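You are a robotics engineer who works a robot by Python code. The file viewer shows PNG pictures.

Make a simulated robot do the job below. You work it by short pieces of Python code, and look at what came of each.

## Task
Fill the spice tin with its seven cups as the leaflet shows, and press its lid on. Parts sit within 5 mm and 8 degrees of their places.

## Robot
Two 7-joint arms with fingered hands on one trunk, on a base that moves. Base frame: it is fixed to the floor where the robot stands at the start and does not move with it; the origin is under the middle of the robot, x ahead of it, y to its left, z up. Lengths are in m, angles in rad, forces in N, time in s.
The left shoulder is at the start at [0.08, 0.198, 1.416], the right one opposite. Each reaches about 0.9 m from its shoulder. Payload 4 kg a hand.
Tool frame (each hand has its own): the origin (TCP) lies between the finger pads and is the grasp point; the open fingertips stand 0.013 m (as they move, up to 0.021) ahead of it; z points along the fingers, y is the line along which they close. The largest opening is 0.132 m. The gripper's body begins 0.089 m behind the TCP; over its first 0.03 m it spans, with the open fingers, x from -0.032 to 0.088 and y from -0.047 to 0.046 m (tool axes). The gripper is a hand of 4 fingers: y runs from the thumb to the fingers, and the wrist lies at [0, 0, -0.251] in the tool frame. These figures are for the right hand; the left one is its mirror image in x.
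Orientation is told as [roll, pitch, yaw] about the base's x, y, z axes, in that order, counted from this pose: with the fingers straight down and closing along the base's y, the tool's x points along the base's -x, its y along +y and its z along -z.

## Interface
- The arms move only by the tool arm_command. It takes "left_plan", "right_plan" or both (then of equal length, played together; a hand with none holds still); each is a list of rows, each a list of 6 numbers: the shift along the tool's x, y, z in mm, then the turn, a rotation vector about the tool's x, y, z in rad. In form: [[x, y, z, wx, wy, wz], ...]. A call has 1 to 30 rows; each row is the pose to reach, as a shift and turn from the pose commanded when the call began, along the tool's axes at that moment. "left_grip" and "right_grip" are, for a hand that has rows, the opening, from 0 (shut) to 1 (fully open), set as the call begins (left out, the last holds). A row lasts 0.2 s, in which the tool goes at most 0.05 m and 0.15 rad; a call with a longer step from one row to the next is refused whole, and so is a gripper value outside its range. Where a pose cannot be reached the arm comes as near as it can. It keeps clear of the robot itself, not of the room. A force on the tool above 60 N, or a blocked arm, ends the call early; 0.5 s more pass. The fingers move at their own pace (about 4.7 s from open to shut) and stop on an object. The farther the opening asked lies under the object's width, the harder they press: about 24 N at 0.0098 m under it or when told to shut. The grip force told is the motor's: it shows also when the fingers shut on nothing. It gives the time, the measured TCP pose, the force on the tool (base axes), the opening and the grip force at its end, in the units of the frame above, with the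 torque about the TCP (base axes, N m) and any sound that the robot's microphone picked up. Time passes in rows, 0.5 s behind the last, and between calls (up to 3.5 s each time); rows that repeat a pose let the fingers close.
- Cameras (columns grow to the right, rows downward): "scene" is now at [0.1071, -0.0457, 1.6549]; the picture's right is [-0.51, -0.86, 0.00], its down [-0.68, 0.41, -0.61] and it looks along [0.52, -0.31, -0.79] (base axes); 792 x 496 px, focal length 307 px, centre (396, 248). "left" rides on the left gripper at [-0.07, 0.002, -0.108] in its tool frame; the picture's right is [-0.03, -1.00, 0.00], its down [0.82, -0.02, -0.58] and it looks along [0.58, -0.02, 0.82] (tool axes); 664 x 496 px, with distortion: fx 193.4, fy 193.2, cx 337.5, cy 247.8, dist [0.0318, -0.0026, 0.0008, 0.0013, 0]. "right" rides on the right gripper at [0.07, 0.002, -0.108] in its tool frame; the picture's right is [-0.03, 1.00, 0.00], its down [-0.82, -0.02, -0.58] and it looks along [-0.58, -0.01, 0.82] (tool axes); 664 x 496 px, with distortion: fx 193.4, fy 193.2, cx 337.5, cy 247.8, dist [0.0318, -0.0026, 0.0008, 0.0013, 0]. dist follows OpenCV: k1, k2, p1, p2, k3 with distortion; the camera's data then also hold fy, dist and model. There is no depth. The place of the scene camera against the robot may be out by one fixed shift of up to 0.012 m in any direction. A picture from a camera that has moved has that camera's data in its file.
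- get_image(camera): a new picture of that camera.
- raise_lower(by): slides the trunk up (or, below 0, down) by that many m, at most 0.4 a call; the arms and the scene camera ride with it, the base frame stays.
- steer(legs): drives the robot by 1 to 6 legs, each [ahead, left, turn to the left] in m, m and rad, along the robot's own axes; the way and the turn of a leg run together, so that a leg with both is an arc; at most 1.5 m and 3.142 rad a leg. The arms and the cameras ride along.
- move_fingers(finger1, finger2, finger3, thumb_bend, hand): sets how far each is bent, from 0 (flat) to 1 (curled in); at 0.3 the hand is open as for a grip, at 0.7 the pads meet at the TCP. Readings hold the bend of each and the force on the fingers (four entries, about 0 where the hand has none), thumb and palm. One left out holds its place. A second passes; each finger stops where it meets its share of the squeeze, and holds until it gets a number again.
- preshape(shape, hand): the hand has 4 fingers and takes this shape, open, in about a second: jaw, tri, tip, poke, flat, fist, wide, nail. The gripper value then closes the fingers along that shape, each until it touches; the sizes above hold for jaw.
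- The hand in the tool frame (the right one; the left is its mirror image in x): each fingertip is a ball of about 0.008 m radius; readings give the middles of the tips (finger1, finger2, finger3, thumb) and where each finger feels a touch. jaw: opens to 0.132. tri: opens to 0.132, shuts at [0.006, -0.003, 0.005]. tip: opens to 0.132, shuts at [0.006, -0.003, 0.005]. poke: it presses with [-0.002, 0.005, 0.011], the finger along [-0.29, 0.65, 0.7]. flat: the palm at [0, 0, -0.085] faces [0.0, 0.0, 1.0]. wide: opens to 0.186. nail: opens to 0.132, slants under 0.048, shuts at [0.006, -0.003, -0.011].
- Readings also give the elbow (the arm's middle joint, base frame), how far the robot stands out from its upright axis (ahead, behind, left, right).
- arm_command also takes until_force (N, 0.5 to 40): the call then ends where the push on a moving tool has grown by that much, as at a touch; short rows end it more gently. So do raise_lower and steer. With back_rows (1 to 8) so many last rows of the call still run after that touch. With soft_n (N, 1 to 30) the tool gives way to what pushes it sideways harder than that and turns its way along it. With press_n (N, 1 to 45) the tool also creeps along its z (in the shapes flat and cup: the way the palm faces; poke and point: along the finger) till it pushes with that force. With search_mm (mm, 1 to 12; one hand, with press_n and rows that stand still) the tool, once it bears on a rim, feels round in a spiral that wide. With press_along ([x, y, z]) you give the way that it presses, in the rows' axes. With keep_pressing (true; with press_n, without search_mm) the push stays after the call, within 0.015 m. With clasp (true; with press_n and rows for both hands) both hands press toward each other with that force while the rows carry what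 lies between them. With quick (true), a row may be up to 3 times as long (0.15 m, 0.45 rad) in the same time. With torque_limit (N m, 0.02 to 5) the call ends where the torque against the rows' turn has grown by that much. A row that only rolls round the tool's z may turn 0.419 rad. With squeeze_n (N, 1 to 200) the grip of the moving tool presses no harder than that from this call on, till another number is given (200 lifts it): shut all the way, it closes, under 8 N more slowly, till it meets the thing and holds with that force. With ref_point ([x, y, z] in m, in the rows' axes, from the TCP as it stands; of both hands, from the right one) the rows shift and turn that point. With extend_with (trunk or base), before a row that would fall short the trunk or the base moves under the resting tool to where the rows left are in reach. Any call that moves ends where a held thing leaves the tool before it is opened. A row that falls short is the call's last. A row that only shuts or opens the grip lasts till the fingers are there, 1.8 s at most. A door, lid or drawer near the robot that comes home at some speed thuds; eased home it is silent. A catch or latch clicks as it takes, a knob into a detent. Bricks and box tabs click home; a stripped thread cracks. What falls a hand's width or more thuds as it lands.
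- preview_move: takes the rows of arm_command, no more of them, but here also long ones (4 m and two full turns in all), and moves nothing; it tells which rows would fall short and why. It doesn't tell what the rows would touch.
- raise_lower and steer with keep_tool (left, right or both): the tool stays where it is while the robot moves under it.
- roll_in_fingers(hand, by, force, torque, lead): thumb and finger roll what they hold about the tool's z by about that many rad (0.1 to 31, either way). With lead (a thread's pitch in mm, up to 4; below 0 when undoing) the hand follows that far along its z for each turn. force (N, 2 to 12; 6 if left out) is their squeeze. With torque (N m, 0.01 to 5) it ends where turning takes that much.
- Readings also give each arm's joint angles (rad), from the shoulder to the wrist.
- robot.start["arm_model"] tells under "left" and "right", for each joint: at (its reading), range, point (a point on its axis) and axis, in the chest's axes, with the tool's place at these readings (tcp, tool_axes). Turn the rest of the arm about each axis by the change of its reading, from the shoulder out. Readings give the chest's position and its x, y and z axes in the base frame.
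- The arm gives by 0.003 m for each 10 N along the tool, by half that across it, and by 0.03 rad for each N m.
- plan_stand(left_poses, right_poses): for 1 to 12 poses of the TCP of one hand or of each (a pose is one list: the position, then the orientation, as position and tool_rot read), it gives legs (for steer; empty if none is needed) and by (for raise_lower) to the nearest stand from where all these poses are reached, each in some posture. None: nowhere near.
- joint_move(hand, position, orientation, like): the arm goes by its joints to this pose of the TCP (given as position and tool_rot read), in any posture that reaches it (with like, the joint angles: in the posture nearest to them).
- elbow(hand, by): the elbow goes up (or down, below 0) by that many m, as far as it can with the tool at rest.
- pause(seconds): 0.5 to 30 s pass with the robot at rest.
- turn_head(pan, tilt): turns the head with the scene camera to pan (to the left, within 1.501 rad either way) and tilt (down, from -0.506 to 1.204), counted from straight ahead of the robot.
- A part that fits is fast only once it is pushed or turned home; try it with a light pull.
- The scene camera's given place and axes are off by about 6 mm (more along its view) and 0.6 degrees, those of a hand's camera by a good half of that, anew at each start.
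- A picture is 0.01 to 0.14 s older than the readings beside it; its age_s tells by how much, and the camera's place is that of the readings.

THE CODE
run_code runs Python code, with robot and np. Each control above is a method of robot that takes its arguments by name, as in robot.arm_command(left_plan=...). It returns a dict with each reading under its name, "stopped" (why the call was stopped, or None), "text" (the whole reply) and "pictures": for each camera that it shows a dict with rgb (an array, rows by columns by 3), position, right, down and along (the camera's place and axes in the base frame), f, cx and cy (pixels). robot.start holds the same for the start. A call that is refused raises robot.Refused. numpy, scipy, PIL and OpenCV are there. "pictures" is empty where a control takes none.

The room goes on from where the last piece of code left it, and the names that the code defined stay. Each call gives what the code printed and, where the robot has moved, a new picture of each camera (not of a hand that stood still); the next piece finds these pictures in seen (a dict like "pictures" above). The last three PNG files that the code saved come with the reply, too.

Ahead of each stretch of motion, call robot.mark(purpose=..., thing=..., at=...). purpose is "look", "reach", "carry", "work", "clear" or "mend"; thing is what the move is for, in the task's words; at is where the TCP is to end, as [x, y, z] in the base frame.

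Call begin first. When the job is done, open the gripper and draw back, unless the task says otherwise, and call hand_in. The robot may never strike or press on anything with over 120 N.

Request:
begin()

```text
The code runs in /workdir/runs/start0.
clock: 0.0
left_position: [0.6491, -0.0438, 1.1407]
left_tool_rot: [0.003, 0.002, -0.001]
left_contact_force: [0.2, 0.1, 0.5]
left_torque: [-0.01, 0.0, 0.03]
left_width: 0.132
left_grasp_force: 0.1
left_shape: jaw
left_bend: [0.3, 0.3, 0.3, 0.3]
left_finger forces: [0.0, 0.0, 0.0, 0.0, 0.0, 0.0]
left_fingertips: [[-0.0186, 0.074, 0.005], [0.0185, 0.0742, 0.0043], [0.0179, -0.074, 0.0058], [-0.0186, -0.0738, 0.0051]]
left_joint angles: [-0.401, 1.082, 0.122, 0.756, 2.103, 2.567, -2.208]
left_elbow: [0.3705, 0.0728, 1.308]
right_position: [0.2862, -0.3608, 0.9861]
right_tool_rot: [0.001, -0.001, 0.001]
right_contact_force: [-0.6, 0.3, 0.8]
right_torque: [0.01, 0.0, -0.01]
right_width: 0.1317
right_grasp_force: 0.0
right_shape: jaw
right_bend: [0.3, 0.3, 0.3, 0.3]
right_finger forces: [0.0, 0.1, 0.1, 0.1, 0.0, 0.0]
right_fingertips: [[0.0189, 0.0739, 0.0054], [-0.0182, 0.0736, 0.0044], [-0.0174, -0.0737, 0.0047], [0.0177, -0.075, 0.0046]]
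right_joint angles: [0.674, -0.721, 0.995, 1.752, 1.965, 2.733, -0.281]
right_elbow: [0.0562, -0.1789, 1.1365]
trunk travel left (down, up): [-0.825, 0.015]
robot x, y, heading: [0.0015, 0.0027, 0.004]
stands out: [0.743, 0.275, 0.285, 0.443]
chest position: [0.0029, -0.0021, 1.4153]
chest axes: [[1.0, 0.0, -0.0023], [0.0, 1.0, 0.001], [0.0023, -0.001, 1.0]]
head pan, tilt: [-0.541, 0.915]
at 0 s; pictures: scene, right, left
```

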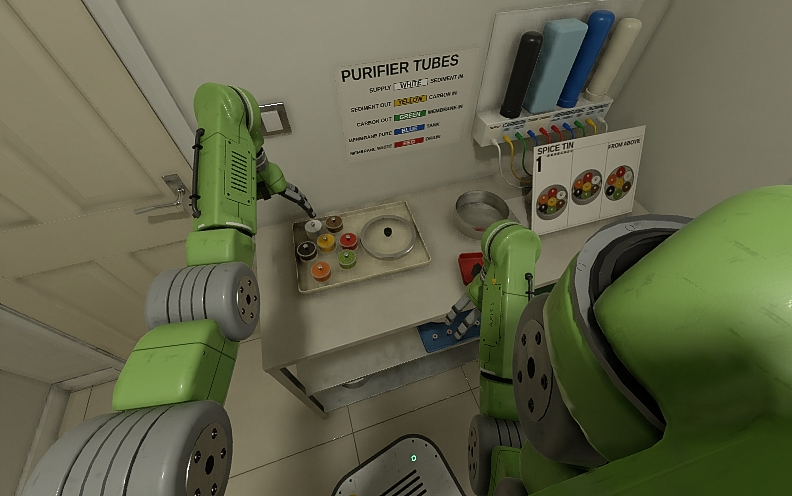

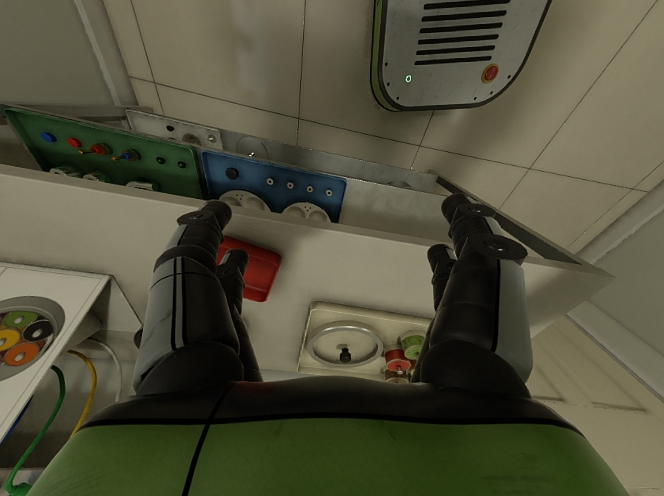

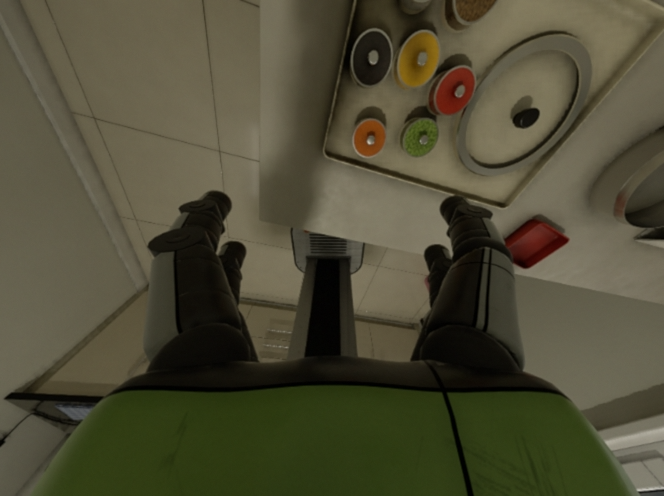

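```python
from PIL import Image
import cv2, os
print(robot.start.keys())
P=robot.start['pictures']
for k,v in P.items():
    print(k,{a:(b if a!='rgb' else b.shape) for a,b in v.items()})
def crop(p,box,s,name):
    im=Image.fromarray(p['rgb'] if isinstance(p,dict) else p).crop(box)
    im=im.resize((im.width*s,im.height*s),Image.BICUBIC); im.save(name)
crop(P['scene'],(520,115,660,245),7,'a.png')
crop(P['scene'],(280,175,530,305),5,'b.png')
print(robot.start['arm_model'])
```

```text
dict_keys(['stopped', 'text', 'clock', 'left_position', 'left_tool_rot', 'left_contact_force', 'left_torque', 'left_width', 'left_grasp_force', 'left_shape', 'left_bend', 'left_finger forces', 'left_fingertips', 'left_joint angles', 'left_elbow', 'right_position', 'right_tool_rot', 'right_contact_force', 'right_torque', 'right_width', 'right_grasp_force', 'right_shape', 'right_bend', 'right_finger forces', 'right_fingertips', 'right_joint angles', 'right_elbow', 'trunk travel left (down, up)', 'robot x, y, heading', 'stands out', 'chest position', 'chest axes', 'head pan, tilt', 'pictures', 'arm_model'])
scene {'position': array([ 0.1071, -0.0457,  1.6549]), 'right': array([-5.144e-01, -8.576e-01,  3.000e-04]), 'down': array([-0.6809,  0.4082, -0.608 ]), 'along': array([ 0.5213, -0.3129, -0.7939]), 'f': 307.0, 'cx': 396.0, 'cy': 248.0, 'age_s': 0.019, 'rgb': (496, 792, 3)}
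right {'position': array([ 0.2158, -0.3593,  1.0959]), 'right': array([0.0261, 0.9997, 0.001 ]), 'down': array([ 0.8159, -0.0219,  0.5778]), 'along': array([ 0.5776, -0.0142, -0.8161]), 'f': 193.4, 'cx': 337.5, 'cy': 247.8, 'fy': 193.2, 'dist': array([ 0.0318, -0.0026,  0.0008,  0.0013,  0.    ]), 'model': 'radial', 'age_s': 0.039, 'rgb': (496, 664, 3)}
left {'position': array([ 0.7189, -0.0411,  1.2472]), 'right': array([ 0.026 , -0.9997, -0.0011]), 'down': array([-0.8163, -0.022 ,  0.5772]), 'along': array([-0.577 , -0.014 , -0.8166]), 'f': 193.4, 'cx': 337.5, 'cy': 247.8, 'fy': 193.2, 'dist': array([ 0.0318, -0.0026,  0.0008,  0.0013,  0.    ]), 'model': 'radial', 'age_s': 0.017, 'rgb': (496, 664, 3)}
{'left': {'at': [-0.4009, 1.08228, 0.12252, 0.75625, 2.10382, 2.5672, -2.20732], 'range': [[-1.8675, 1.8675], [-1.15192, 2.16421], [-0.45379, 1.65806], [0.03491, 2.56563], [-2.86234, 2.86234], [-2.86234, 2.86234], [-3.00197, 3.00197]], 'point': [[0.0766, 0.1991, 0.1002], [0.0768, 0.199, 0.0001], [0.2135, 0.141, -0.0783], [0.3698, 0.0748, -0.1044], [0.4656, 0.0342, -0.1003], [0.6421, -0.0406, -0.0209], [0.6423, -0.0407, -0.0909]], 'axis': [[-0.0023, 0.001, 1.0], [-0.3902, -0.9207, 0.0001], [-0.3902, -0.9207, 0.0001], [-0.3902, -0.9207, 0.0001], [-0.8506, 0.3605, -0.3827], [-0.5166, 0.6968, 0.4976], [-0.0035, 0.0011, 1.0]], 'slides': [False, False, False, False, False, False, False], 'tcp': [0.643, -0.0409, -0.2722], 'tool_axes': [[-1.0, -0.0001, -0.0035], [-0.0001, 1.0, -0.0011], [0.0035, -0.0011, -1.0]]}, 'right': {'at': [0.67405, -0.72012, 0.99414, 1.75161, 1.96507, 2.73249, -0.2803], 'range': [[-1.8675, 1.8675], [-1.15192, 2.16421], [-0.45379, 1.65806], [0.03491, 2.56563], [-2.86234, 2.86234], [-2.86234, 2.86234], [-3.00197, 3.00197]], 'point': [[0.0766, -0.196, 0.1006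], [0.0768, -0.1961, 0.0005], [-0.0094, -0.1271, -0.126], [0.0535, -0.1773, -0.2777], [0.1344, -0.2419, -0.267], [0.2798, -0.3581, -0.1754], [0.2801, -0.3582, -0.2454]], 'axis': [[0.0023, -0.001, -1.0], [-0.6242, -0.7813, -0.0006], [-0.6242, -0.7813, -0.0006], [-0.6242, -0.7813, -0.0006], [0.7009, -0.5603, 0.4414], [0.8342, -0.2402, -0.4964], [0.0042, -0.0012, -1.0]], 'slides': [False, False, False, False, False, False, False], 'tcp': [0.2808, -0.3584, -0.4267], 'tool_axes': [[-1.0, 0.0002, -0.0042], [0.0002, 1.0, -0.0012], [0.0042, -0.0012, -1.0]]}}
at 0 s; pictures: a.png, b.png
```

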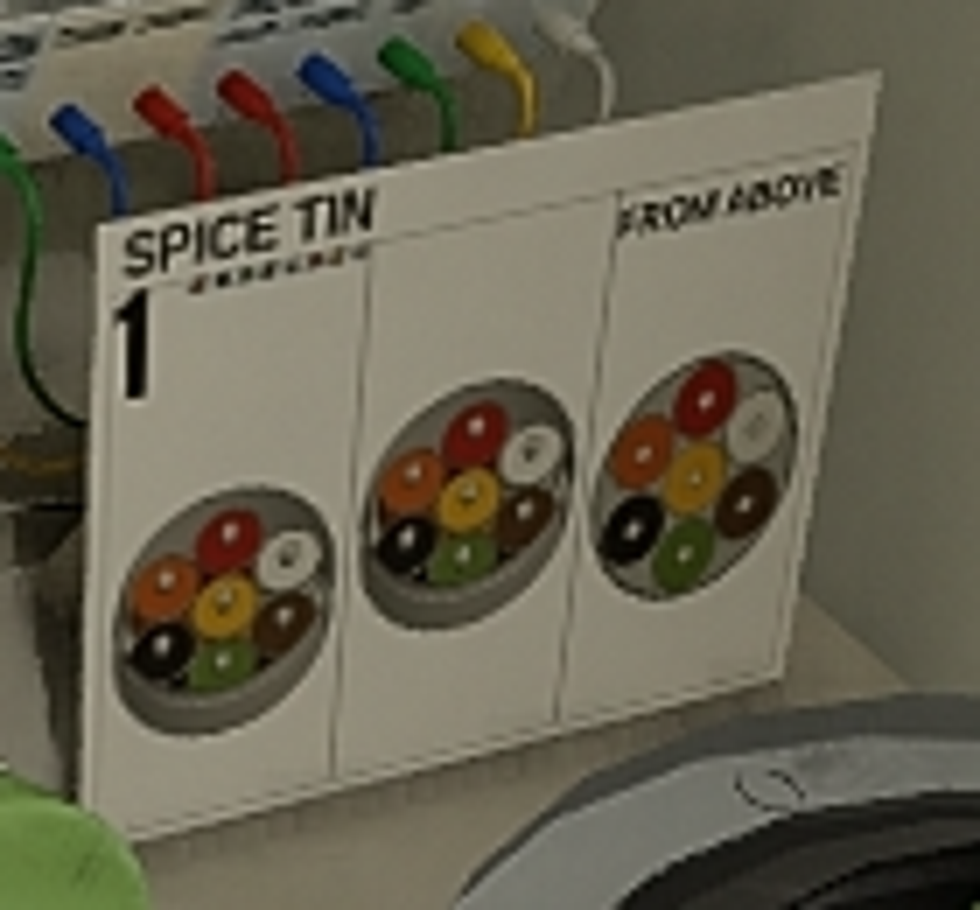

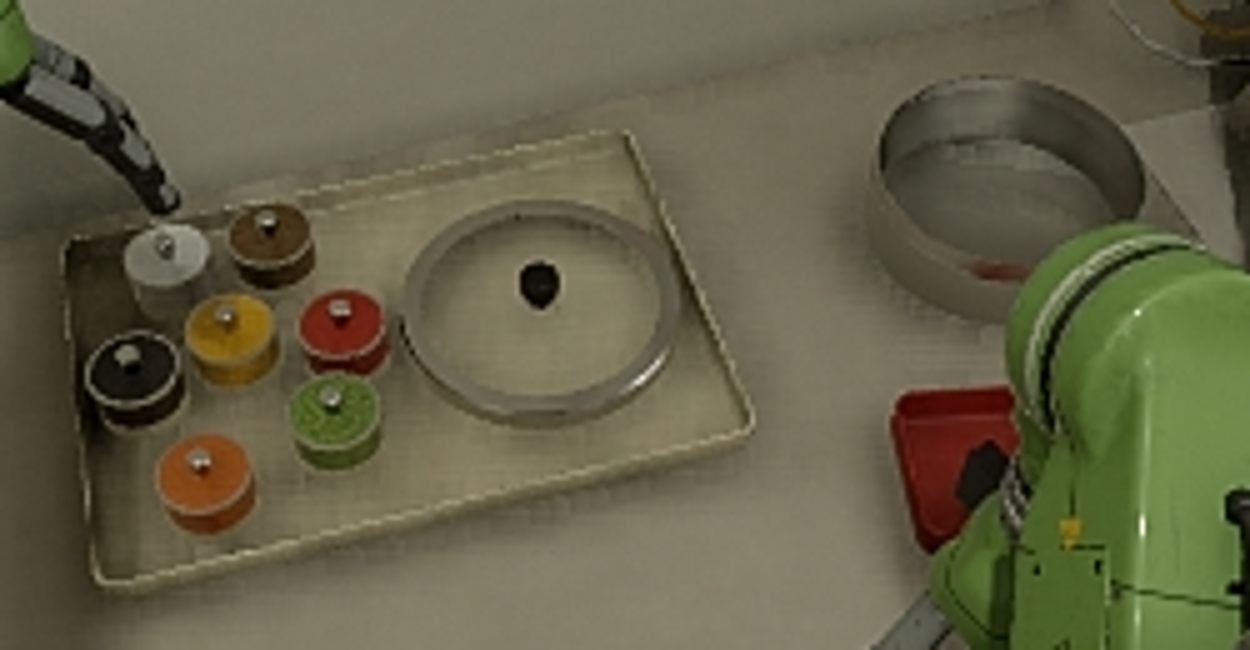

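```python
crop(P['left'],(310,0,664,280),4,'a.png')
crop(P['right'],(0,230,460,420),3,'b.png')
crop(P['scene'],(440,170,540,290),9,'c.png')
```

```text
at 0 s; pictures: a.png, b.png, c.png
```

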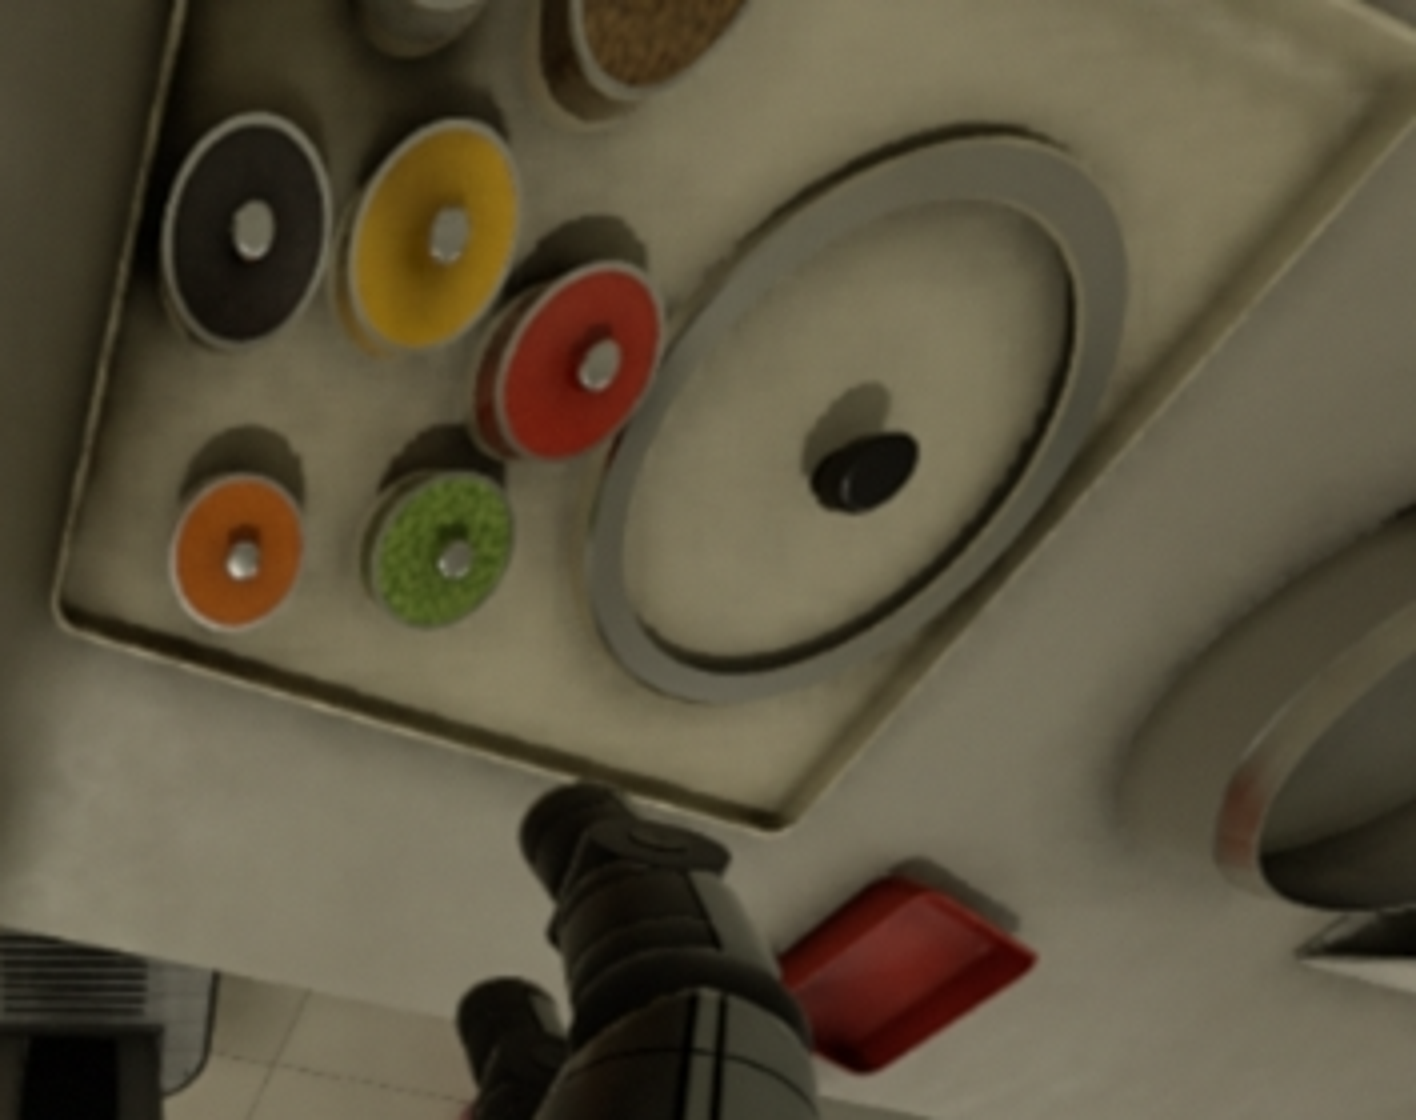

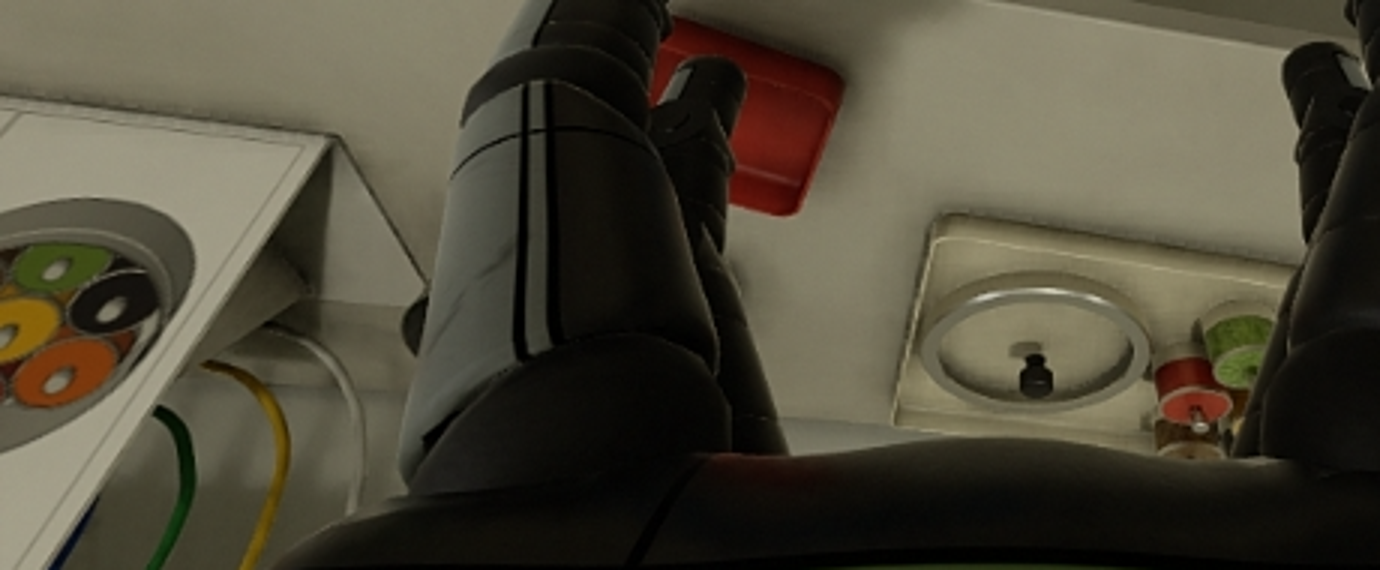

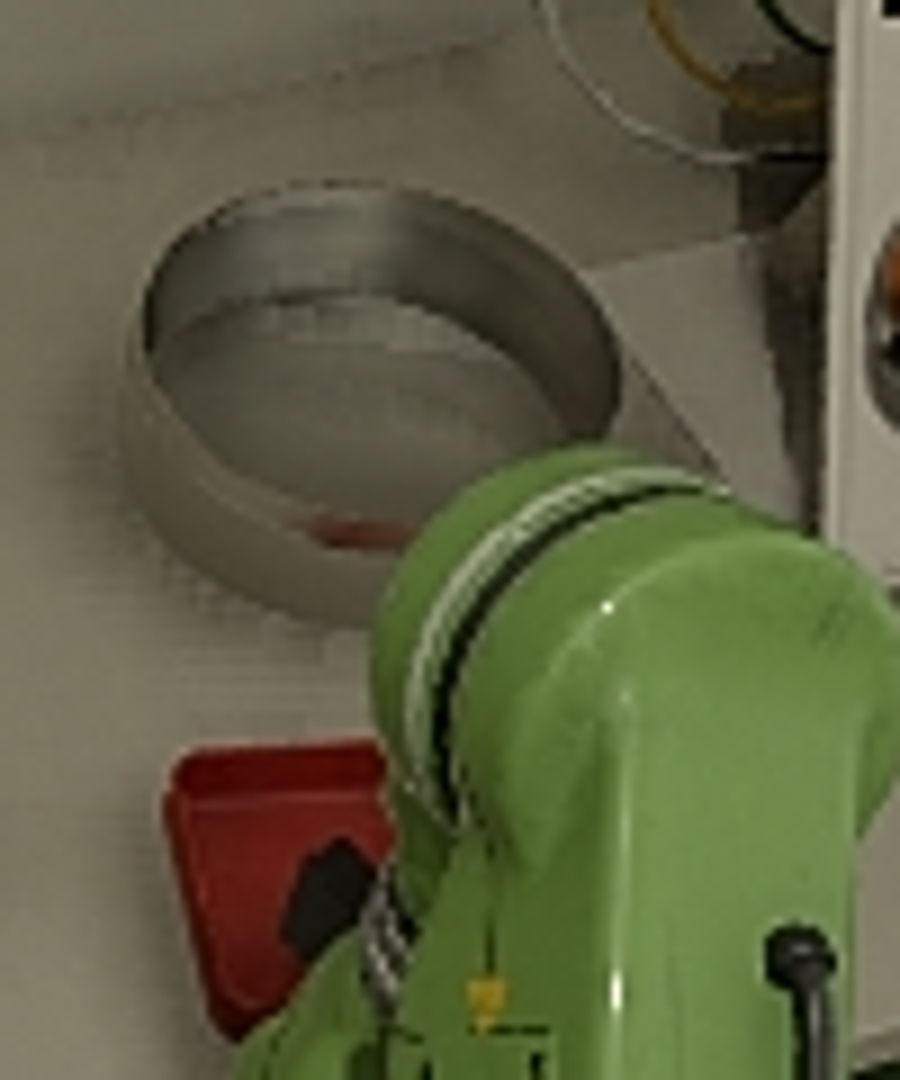

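```python
from scipy.spatial.transform import Rotation as Rot
from scipy.optimize import least_squares
np.set_printoptions(precision=4,suppress=True,linewidth=160)
def Kof(p): return np.array([[p['f'],0,p['cx']],[0,p.get('fy',p['f']),p['cy']],[0,0,1.]])
def Dof(p): return np.array(p.get('dist',np.zeros(5)),float)
def Rof(p):
    M=np.array([p['right'],p['down'],p['along']],float).T
    u,s,vt=np.linalg.svd(M); return u@vt
def ray(p,uv):
    q=cv2.undistortPoints(np.array([[uv]],float),Kof(p),Dof(p))[0,0]
    d=Rof(p)@np.array([q[0],q[1],1.]); return np.array(p['position'],float),d/np.linalg.norm(d)
def proj(p,X):
    X=np.atleast_2d(np.array(X,float)); c=(X-p['position'])@Rof(p)
    uv,_=cv2.projectPoints(c,np.zeros(3),np.zeros(3),Kof(p),Dof(p)); return uv[:,0]
def onz(p,uv,z):
    o,d=ray(p,uv); return o+d*(z-o[2])/d[2]
def tri(obs):
    A=np.zeros((3,3));b=np.zeros(3)
    rs=[ray(p,uv) for p,uv in obs]
    for o,d in rs:
        M=np.eye(3)-np.outer(d,d);A+=M;b+=M@o
    X=np.linalg.solve(A,b)
    return X,[round(float(np.linalg.norm(np.cross(X-o,d)))*1000,1) for o,d in rs]
S0,L0,R0=P['scene'],P['left'],P['right']
def sc(x,y): return (280+(x+.5)/5-.5,175+(y+.5)/5-.5)
def lc(x,y): return (310+(x+.5)/4-.5,(y+.5)/4-.5)
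def rc(x,y): return ((x+.5)/3-.5,230+(y+.5)/3-.5)
pts={'black':((126,354),(254,225)),'yellow':((225,314),(451,232)),'red':((340,307),(601,362)),'orange':((198,458),(243,561)),'green':((331,396),(455,560)),'lid':((540,276),(880,468)),
 'trayNL':((101,585),(58,618)),'trayNR':((754,428),(785,828))}
for k,(a,b) in pts.items(): print(k,*tri([(S0,sc(*a)),(L0,lc(*b))]))
print(tri([(S0,sc(540,276)),(L0,lc(880,468)),(R0,rc(1036,388))]))
print(tri([(S0,sc(754,428)),(L0,lc(785,828)),(R0,rc(935,235))]))
```

```text
black [ 0.7789 -0.0972  0.8735] [9.6, 9.6]
yellow [ 0.7806 -0.1667  0.8665] [9.3, 9.3]
red [ 0.7478 -0.2353  0.863 ] [9.8, 9.8]
orange [ 0.6796 -0.1063  0.8732] [9.3, 9.3]
green [ 0.682  -0.1976  0.8677] [9.5, 9.5]
lid [ 0.7159 -0.3727  0.8444] [8.7, 8.7]
trayNL [ 0.6497 -0.0249  0.8405] [8.1, 8.1]
trayNR [ 0.5461 -0.4375  0.8237] [7.2, 7.2]
(array([ 0.7109, -0.36  ,  0.8614]), [13.6, 9.0, 6.7])
(array([ 0.5469, -0.4273,  0.8361]), [11.4, 7.6, 6.4])
at 0 s; pictures: none, as the robot has not moved
```

```python
def topview(p,z,x0,x1,y0,y1,res,name=None,grid=0.1):
    xs=np.arange(x1,x0,-res); ys=np.arange(y1,y0,-res)
    X,Y=np.meshgrid(xs,ys,indexing='ij')
    W=np.stack([X.ravel(),Y.ravel(),np.full(X.size,z)],1)
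    c=(W-p['position'])@Rof(p)
    uv=proj(p,W); bad=(c[:,2]<0.01)|(np.hypot(c[:,0],c[:,1])>2.3*c[:,2]); uv[bad]=-100
    uv=uv.reshape(len(xs),len(ys),2).astype(np.float32)
    im=cv2.remap(p['rgb'],uv[...,0],uv[...,1],cv2.INTER_CUBIC)
    if grid:
        for x in np.arange(np.ceil(x0/grid)*grid,x1,grid):
            r=int(round((x1-x)/res)); cv2.line(im,(0,r),(im.shape[1],r),(0,255,255),1); cv2.putText(im,'%.2f'%x,(2,r-2),0,0.4,(255,255,0))
        for y in np.arange(np.ceil(y0/grid)*grid,y1,grid):
            r=int(round((y1-y)/res)); cv2.line(im,(r,0),(r,im.shape[0]),(0,255,255),1); cv2.putText(im,'%.2f'%y,(r+2,12),0,0.4,(255,255,0))
    if name: Image.fromarray(im).save(name)
    return im
topview(S0,0.82,0.1,1.1,-1.4,0.25,0.00125,'a.png')
topview(R0,0.0,-0.3,0.7,-0.9,0.4,0.0015,'b.png')
for n,uv in dict(frontL=(264,372),front2=(445,316),leafL=(537,235),leafR=(631,211),backL=(290,219),backR=(490,175)).items(): print(n,onz(S0,uv,0.82))
print(tri([(S0,(264,372)),(L0,(260,220)),(R0,(614,276))]))
print(tri([(L0,(260,220)),(R0,(614,276))]))
print(tri([(L0,lc(785,828)),(R0,rc(935,235))]))
print(tri([(L0,lc(880,468)),(R0,rc(1036,388))]))
print(tri([(L0,lc(601,362)),(R0,rc(1200,426))]))
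```

```text
frontL [0.4825 0.1315 0.82  ]
front2 [ 0.3664 -0.3688  0.82  ]
leafL [ 0.4483 -0.8328  0.82  ]
leafR [ 0.3501 -1.2261  0.82  ]
backL [ 0.9722 -0.1085  0.82  ]
backR [ 0.7832 -0.9106  0.82  ]
(array([0.4889, 0.1402, 0.8164]), [8.6, 6.6, 4.2])
(array([0.4917, 0.1466, 0.8159]), [1.8, 1.8])
(array([ 0.5505, -0.4205,  0.8361]), [2.6, 2.6])
(array([ 0.7138, -0.352 ,  0.8613]), [2.5, 2.5])
(array([ 0.7447, -0.2195,  0.8776]), [1.7, 1.7])
at 0 s; pictures: a.png, b.png
```

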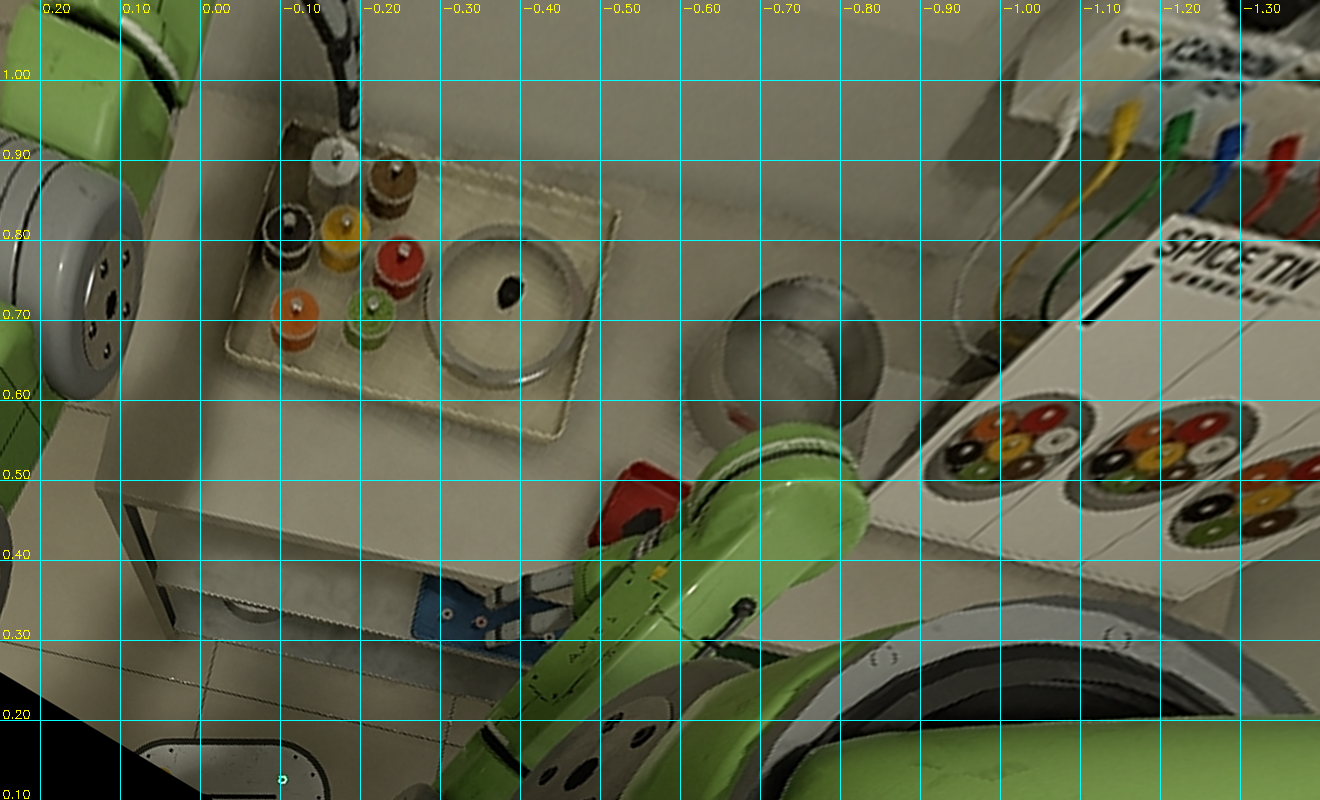

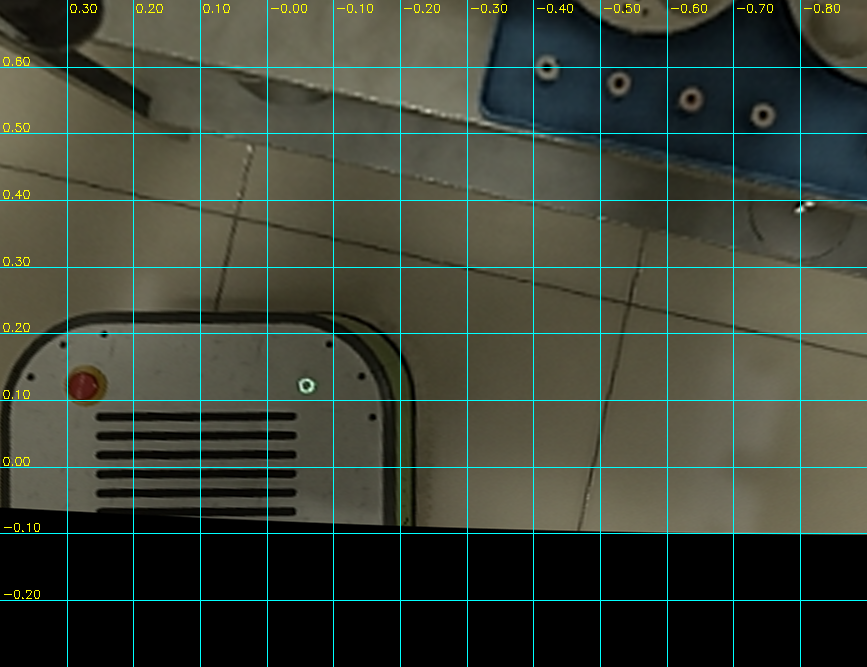

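```python
# leaflet rectification
def ac(x,y): return (520+(x+.5)/7-.5,115+(y+.5)/7-.5)
TL,TR,BR=ac(98,226),ac(882,70),ac(782,680)
BL=ac(80,856)
bl,br=onz(S0,BL,0.82),onz(S0,BR,0.82)
e=(br-bl)/np.linalg.norm(br-bl)
def onplane(p,uv,X0,n):
    o,d=ray(p,uv); return o+d*((X0-o)@n)/(d@n)
tl=onplane(S0,TL,bl,e); tr=onplane(S0,TR,br,e)
print(bl,br,tl,tr,np.linalg.norm(br-bl),np.linalg.norm(tl-bl),np.linalg.norm(tr-br),np.arctan2(e[0],-e[1]))
W=np.linalg.norm(br-bl);H=(np.linalg.norm(tl-bl)+np.linalg.norm(tr-br))/2
s=3300
M=cv2.getPerspectiveTransform(np.float32([TL,TR,BR,BL]),np.float32([[0,0],[W*s,0],[W*s,H*s],[0,H*s]]))
Image.fromarray(cv2.warpPerspective(S0['rgb'],M,(int(W*s),int(H*s)),flags=cv2.INTER_CUBIC)).save('a.png')
AM=robot.start['arm_model']
D0=np.diag([-1.,1,-1])
def Rtool(rpy): return Rot.from_euler('xyz',rpy).as_matrix()@D0
def rpy_of(R): return Rot.from_matrix(R@D0.T).as_euler('xyz')
def fk(h,q,allp=False):
    m=AM[h];R=np.eye(3);t=np.zeros(3);pp=[]
    for i in range(7):
        a=np.array(m['axis'][i]);a/=np.linalg.norm(a);p=np.array(m['point'][i])
        pp.append(R@p+t)
        Ri=Rot.from_rotvec(a*(q[i]-m['at'][i])).as_matrix()
        t=R@(p-Ri@p)+t;R=R@Ri
    T=R@np.array(m['tcp'])+t; A=R@np.array(m['tool_axes']).T
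    return (T,A,pp) if allp else (T,A)
def ik(h,p,R,q0):
    rg=np.array(AM[h]['range'])
    def f(q):
        T,A=fk(h,q); return np.r_[(T-p)*10,Rot.from_matrix(A@R.T).as_rotvec()*2,0.01*(q-q0)]
    r=least_squares(f,np.clip(q0,rg[:,0]+.031,rg[:,1]-.031),bounds=(rg[:,0]+.03,rg[:,1]-.03))
    return r.x,np.linalg.norm(r.fun[:3])/10,np.linalg.norm(r.fun[3:6])/2
TH=-0.232
U=np.array([np.cos(TH),np.sin(TH),0]);V=np.array([-np.sin(TH),np.cos(TH),0]);Z=np.array([0,0,1.])
def T2B(u,v,z): return u*U+v*V+z*Z
def B2T(X): X=np.array(X); return np.array([X@U,X@V,X[2]])
print(B2T(bl),B2T(tl))
q0=np.array(AM['right']['at'])
for cz in (1.415,1.33,1.25):
  for lean in (0,0.26):
    print('chest z',cz,'lean',lean)
    hd=-0.1; base=T2B(0.155,-0.02,cz); Rb=Rot.from_euler('z',hd).as_matrix()
    for n,(u,v,z,yw) in dict(white=(0.874,0.04,0.87,0.2),orange=(0.685,0.058,0.87,.2),black=(0.78,0.085,.87,.2),pw=(0.787,-0.584,0.87,-0.5),pk=(0.725,-0.476,0.87,-.5),tin=(0.756,-0.53,0.91,-.5)).items():
        R=Rtool([0,-lean,TH+yw]); p=T2B(u,v,z)-R@np.array([0.018,0,0.005])
        q,ep,er=ik('right',Rb.T@(p-base),Rb.T@R,q0); print('  ',n,q.round(2),round(ep,4),round(er,3))
```

```text
[ 0.4531 -0.8083  0.82  ] [ 0.3472 -1.2236  0.82  ] [ 0.6031 -0.8465  1.0835] [ 0.4975 -1.262   1.086 ] 0.42867669537080805 0.305580242470538 0.3079263187332006 -0.2496846994533615
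[ 0.6268 -0.6824  0.82  ] [ 0.7816 -0.6852  1.0835]
chest z 1.415 lean 0
   white [-0.24  1.13 -0.21  0.33  2.81  1.2   1.41] 0.0452 0.223
   orange [-0.41  0.47  0.24  0.85  2.53  1.91  1.3 ] 0.0 0.0
   black [-0.37  1.11 -0.21  0.33  2.76  1.36  1.48] 0.0149 0.08
   pw [ 0.75  1.12 -0.21  0.33  2.8   1.23  1.11] 0.0396 0.199
   pk [0.66 0.75 0.07 0.61 2.62 1.72 1.02] 0.0 0.0
   tin [ 0.71  1.17 -0.21  0.33  2.71  1.5   1.06] 0.0068 0.039
chest z 1.415 lean 0.26
   white [-0.26  1.1  -0.21  0.33  2.81  1.03  1.51] 0.0197 0.086
   orange [-0.46  0.18  0.38  1.11  2.52  1.72  1.43] 0.0 0.0
   black [-0.4   0.7   0.09  0.66  2.64  1.43  1.52] 0.0 0.0
   pw [ 0.75  1.06 -0.21  0.41  2.83  1.12  1.16] 0.0149 0.064
   pk [0.66 0.34 0.32 0.96 2.67 1.62 1.06] 0.0 0.0
   tin [0.72 0.6  0.22 0.79 2.68 1.61 1.  ] 0.0 0.0
chest z 1.33 lean 0
   white [-0.24  1.26 -0.21  0.33  2.73  1.45  1.33] 0.028 0.157
   orange [-0.41  0.42  0.37  1.02  2.31  2.3   1.07] 0.0 0.0
   black [-0.37  1.21 -0.18  0.36  2.64  1.66  1.37] 0.0006 0.003
   pw [ 0.75  1.25 -0.21  0.33  2.71  1.48  1.02] 0.023 0.13
   pk [0.66 0.63 0.27 0.82 2.41 2.13 0.81] 0.0 0.0
   tin [0.71 1.02 0.03 0.54 2.5  1.95 0.86] 0.0001 0.0
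chest z 1.33 lean 0.26
   white [-0.26  1.23 -0.2   0.34  2.72  1.3   1.42] 0.0016 0.009
   orange [-0.45  0.16  0.49  1.27  2.35  2.06  1.24] 0.0 0.0
   black [-0.4   0.59  0.27  0.87  2.5   1.79  1.34] 0.0 0.0
   pw [ 0.76  1.   -0.01  0.51  2.75  1.48  1.  ] 0.0001 0.0
   pk [0.66 0.3  0.45 1.11 2.51 1.95 0.91] 0.0 0.0
   tin [0.72 0.56 0.35 0.93 2.54 1.93 0.86] 0.0 0.0
chest z 1.25 lean 0
   white [-0.24  1.38 -0.21  0.33  2.64  1.66  1.24] 0.0186 0.112
   orange [-0.41  0.46  0.45  1.11  1.97  2.73  0.73] 0.0 0.0
   black [-0.36  1.    0.1   0.62  2.41  2.13  1.13] 0.0 0.0
   pw [ 0.75  1.38 -0.21  0.33  2.62  1.7   0.94] 0.0139 0.084
   pk [0.66 0.63 0.37 0.92 2.17 2.48 0.57] 0.0 0.0
   tin [0.71 0.99 0.16 0.66 2.3  2.3  0.66] 0.0 0.0
chest z 1.25 lean 0.26
   white [-0.26  1.02  0.08  0.6   2.56  1.74  1.23] 0.0001 0.0
   orange [-0.45  0.21  0.56  1.35  2.12  2.41  1.  ] 0.0 0.0
   black [-0.4   0.6   0.36  0.97  2.35  2.09  1.17] 0.0 0.0
   pw [0.76 0.91 0.17 0.68 2.6  1.82 0.87] 0.0 0.0
   pk [0.66 0.33 0.53 1.19 2.33 2.26 0.73] 0.0 0.0
   tin [0.72 0.6  0.43 1.   2.37 2.22 0.7 ] 0.0 0.0
at 0 s; pictures: a.png
```

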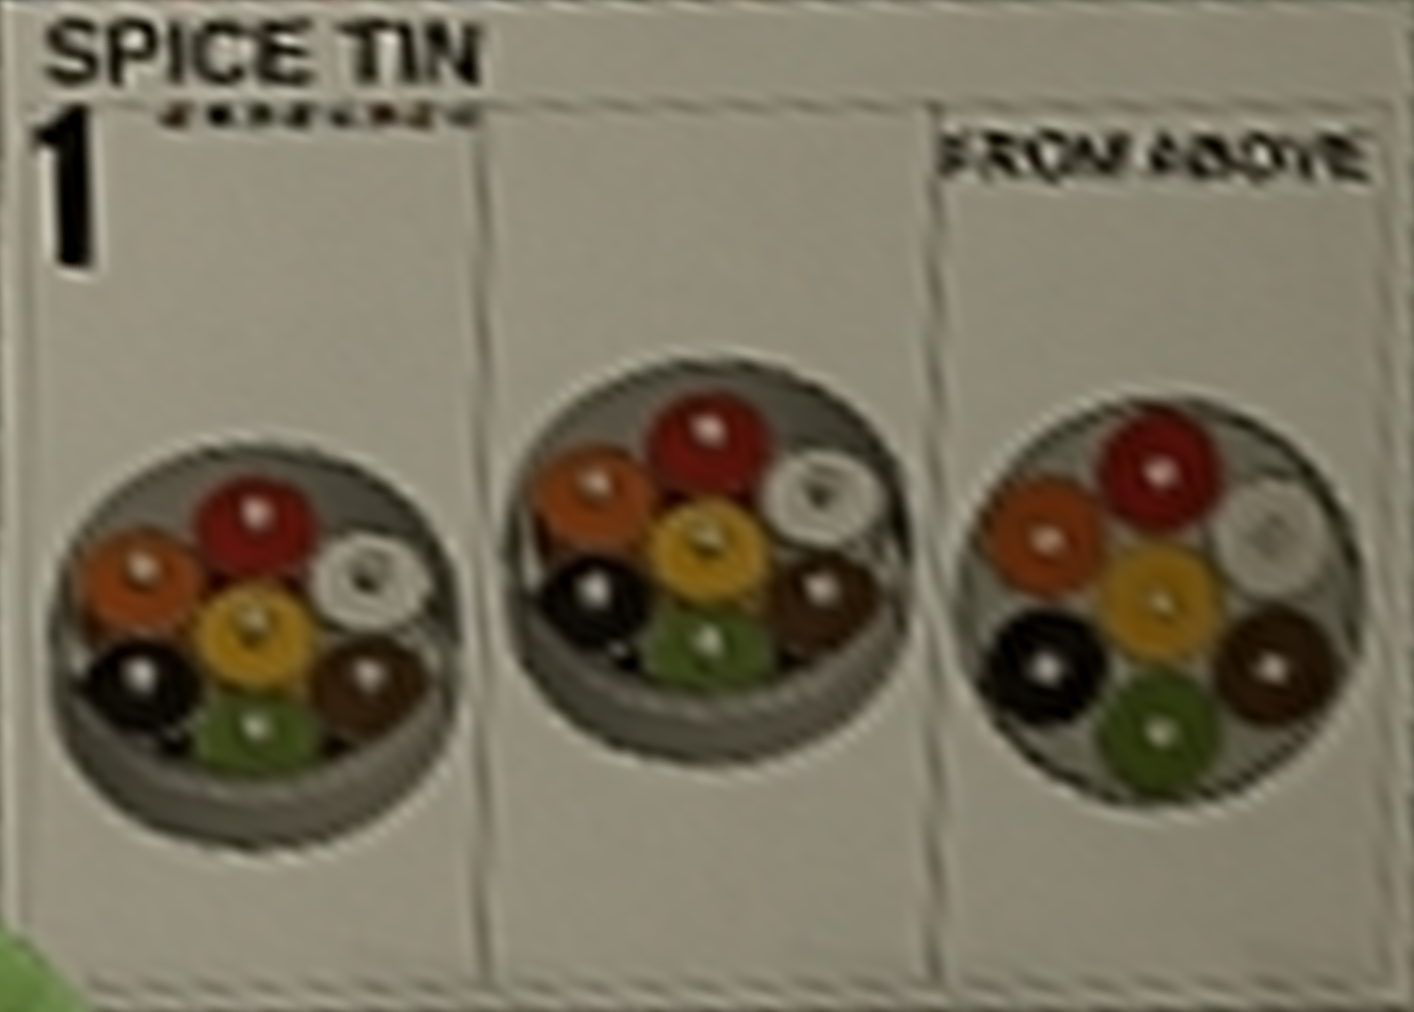

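```python
for uv in [(614,276),(400,243),(100,189),(0,166)]: print('edge',B2T(onz(R0,uv,0.818)))
for uv in [(260,220),(400,249),(600,287)]: print('edgeL',B2T(onz(L0,uv,0.818)))
for uv in [(70,170),(145,285)]: print('left wall',B2T(onz(L0,uv,0)))
for uv in [(373,90),(378,102),(388,110),(402,113),(450,112),(371,70)]: print('base',onz(R0,uv,0.03),B2T(onz(R0,uv,0.03)))
print(tri([(S0,(413,458)),(R0,(408.5,78.5))]))
zb=tri([(S0,(413,458)),(R0,(408.5,78.5))])[0][2]
for uv in [(380,85),(386,100),(402,111),(450,112),(485,103)]: print('basetop',onz(R0,uv,zb),B2T(onz(R0,uv,zb)))
for uv in [(372,462),(400,436),(415,433),(432,441),(465,490)]: print('basetopS',onz(S0,uv,zb),B2T(onz(S0,uv,zb)))
print('leg foot',B2T(onz(S0,(326,418),0)),B2T(onz(R0,(428,172),0)))
crop(R0,(100,0,664,300),2,'a.png')
print(ik('left',np.array([0.36,0.40,1.08-1.415]),Rtool([0,0,0.3]),np.array(AM['left']['at'])))
print(ik('right',np.array([0.48,-0.10,1.14-1.415]),Rtool([0,-0.26,-0.1]),q0))
```

```text
edge [0.443  0.2544 0.818 ]
edge [ 0.4532 -0.1562  0.818 ]
edge [ 0.4537 -0.6068  0.818 ]
edge [ 0.4468 -0.7121  0.818 ]
edgeL [0.4479 0.254  0.818 ]
edgeL [ 0.4553 -0.1167  0.818 ]
edgeL [ 0.4782 -0.7448  0.818 ]
left wall [-0.0014  1.5841  0.    ]
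left wall [-0.9716  1.4533  0.    ]
base [ 0.156  -0.2073  0.03  ] [ 0.1995 -0.1659  0.03  ]
base [ 0.1964 -0.182   0.03  ] [ 0.233 -0.132  0.03 ]
base [ 0.2258 -0.1349  0.03  ] [ 0.2508 -0.0793  0.03  ]
base [ 0.2388 -0.0711  0.03  ] [ 0.2488 -0.0143  0.03  ]
base [0.2438 0.1397 0.03  ] [0.2052 0.192  0.03  ]
base [ 0.0946 -0.2208  0.03  ] [ 0.1428 -0.1932  0.03  ]
(array([ 0.1423, -0.1364,  0.2827]), [4.7, 4.7])
basetop [ 0.1588 -0.2222  0.2827] [ 0.2057 -0.1797  0.2827]
basetop [ 0.1967 -0.1983  0.2827] [ 0.2371 -0.1477  0.2827]
basetop [ 0.2279 -0.1404  0.2827] [ 0.2541 -0.0843  0.2827]
basetop [0.2372 0.0214 0.2827] [0.2259 0.0754 0.2827]
basetop [0.2182 0.1272 0.2827] [0.1831 0.174  0.2827]
basetopS [ 0.205  -0.0021  0.2827] [0.2    0.0451 0.2827]
basetopS [ 0.222  -0.1329  0.2827] [ 0.2466 -0.0783  0.2827]
basetopS [ 0.2007 -0.1876  0.2827] [ 0.2385 -0.1365  0.2827]
basetopS [ 0.1455 -0.2287  0.2827] [ 0.1942 -0.1891  0.2827]
basetopS [-0.0342 -0.2439  0.2827] [ 0.0228 -0.2452  0.2827]
leg foot [0.4507 0.2229 0.    ] [0.4622 0.2339 0.    ]
(array([ 0.6047, -0.6947,  1.6281,  1.1144,  2.0139,  2.6642, -2.972 ]), np.float64(0.008241805471810673), np.float64(0.05607725236515814))
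(array([-0.2939, -0.3779,  1.4278,  1.2451,  1.7631,  2.8323,  0.6331]), np.float64(7.725603943392665e-06), np.float64(6.700167514349297e-05))
at 0 s; pictures: a.png
```

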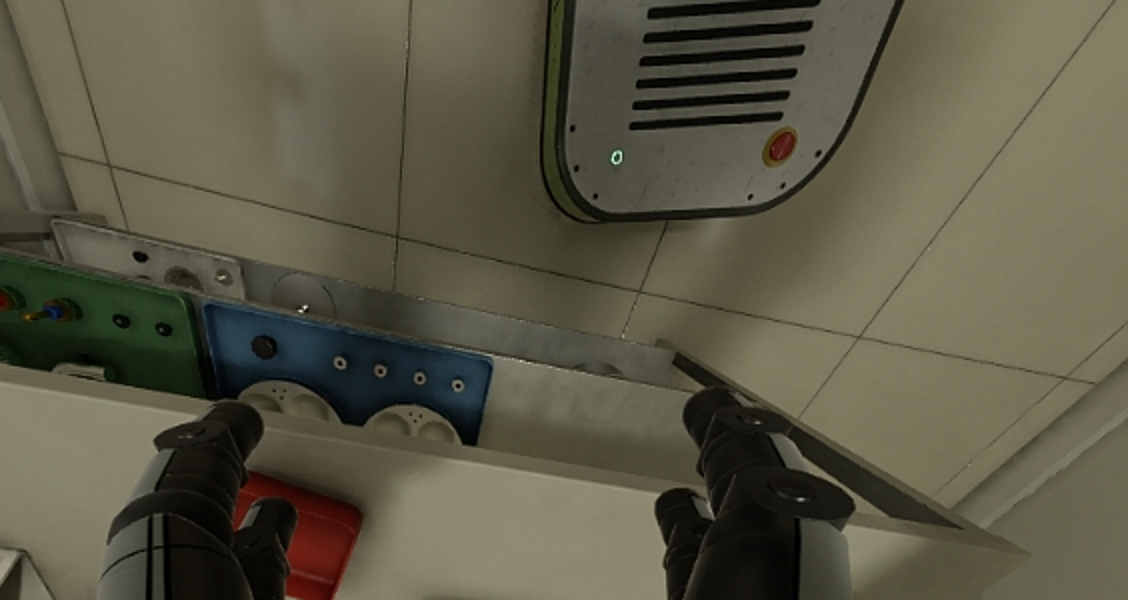

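```python
from scipy.spatial.transform import Slerp
last=robot.start
LOG=[]
def pose(h='right',r=None):
    r=r or last
    return np.array(r[h+'_position'],float),Rtool(r[h+'_tool_rot'])
def rows_from(h,ps,Rs,start=None):
    p0,Rr=start or pose(h)
    return [list(map(float,np.r_[Rr.T@(p-p0)*1000,Rot.from_matrix(Rr.T@R).as_rotvec()])) for p,R in zip(ps,Rs)]
def ease(n):
    t=np.arange(1,n+1)/n; return 0.25*t+0.75*(0.5-0.5*np.cos(np.pi*t))
def bez(ctrl,s):
    C=np.array(ctrl,float); t=np.linspace(0,1,400)[:,None]
    Q=[np.tile(c,(400,1)) for c in C]
    while len(Q)>1: Q=[(1-t)*a+t*b for a,b in zip(Q[:-1],Q[1:])]
    Q=Q[0]; L=np.r_[0,np.cumsum(np.linalg.norm(np.diff(Q,axis=0),axis=1))]+np.linspace(0,1e-9,400)
    return np.stack([np.interp(s*L[-1],L,Q[:,k]) for k in range(3)],1)
def plan(h,p1,R1,n,via=()):
    p0,Rr=pose(h); s=ease(n)
    ps=bez([p0,*via,p1],s); Rs=Slerp([0,1],Rot.from_matrix([Rr,R1]))(np.clip(s,0,1)).as_matrix()
    return rows_from(h,ps,Rs)
def rep(r,h='right',tag=''):
    global last
    last=r; LOG.append((tag,r))
    print(tag,'t',r['clock'],'stopped',r['stopped'])
    for k in ('position','tool_rot','contact_force','width','grasp_force','finger forces','fingertips','joint angles'): print('  ',k,np.array(r[h+'_'+k]).tolist())
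    return r
lp=plan('left',np.array([0.36,0.44,1.10]),Rtool([0,0,0.9]),20,via=[[0.56,0.28,1.14]])
rp=plan('right',np.array([0.50,-0.11,1.14]),Rtool([0,-0.26,-0.15]),20,via=[[0.38,-0.30,1.12]])
print(robot.preview_move(left_plan=lp,right_plan=rp)['text'])
```

```text
left hand would fall short: row 14, 15, 16, 17, 18, 19, 20 (row 14: joint 3, 6 at its end (1 is at the shoulder); short by 0.036 m and 0.052 rad; no clear posture reaches the last pose from here; it does with the base -0.071 m ahead and 0.071 to the left; it does with the tool turned by [-0.157, -0.209, 0.0] rad about the base axes; with extend_with the robot looks for a place from which the rows are in reach)
right hand would fall short: row 4, 5, 6, 7, 8, 9, 10, 11, 12, 13, 14, 15, 16, 17, 18, 19, 20 (row 4: the arm would meet the robot's body; short by 0.013 m and 0.017 rad; another posture of the arm reaches the last pose; with extend_with the robot looks for a place from which the rows are in reach)
left fingertips at the last pose, as now bent (base frame): [[0.31, 0.502, 1.093], [0.288, 0.473, 1.093], [0.404, 0.382, 1.094], [0.426, 0.41, 1.093]]
right fingertips at the last pose, as now bent (base frame): [[0.494, -0.033, 1.131], [0.528, -0.038, 1.141], [0.506, -0.185, 1.141], [0.471, -0.179, 1.131]]
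at 0 s; pictures: scene
```

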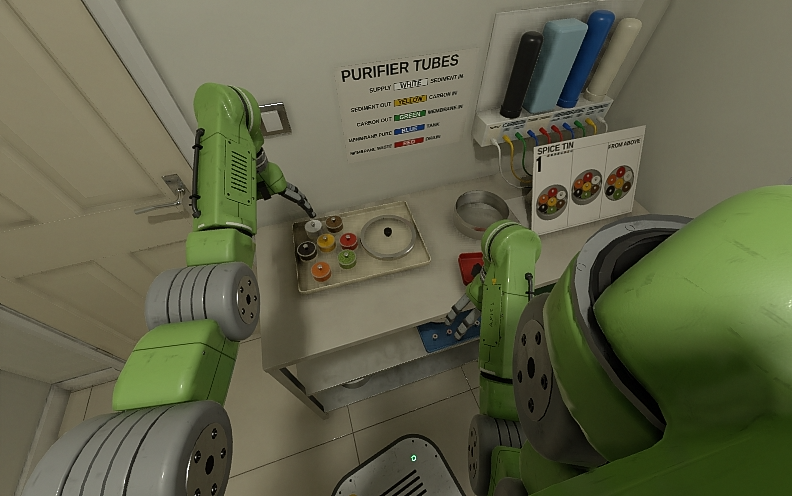

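```python
lp=plan('left',np.array([0.45,0.52,1.11]),Rtool([0,0,0.8]),22,via=[[0.66,0.28,1.14]])
rp=plan('right',np.array([0.59,-0.11,1.15]),Rtool([0,-0.26,-0.15]),22,via=[[0.48,-0.44,1.03]])
print(robot.preview_move(left_plan=lp,right_plan=rp)['text'])
print(np.abs(np.diff(np.array([[0]*6]+lp),axis=0)).max(0))
```

```text
every row is in reach
left fingertips at the last pose, as now bent (base frame): [[0.406, 0.586, 1.103], [0.381, 0.56, 1.103], [0.487, 0.457, 1.103], [0.512, 0.483, 1.103]]
right fingertips at the last pose, as now bent (base frame): [[0.584, -0.033, 1.141], [0.618, -0.038, 1.151], [0.596, -0.185, 1.151], [0.561, -0.179, 1.141]]
[17.587  37.7682  2.7113  0.0002  0.      0.0519]
at 0 s; pictures: scene
```

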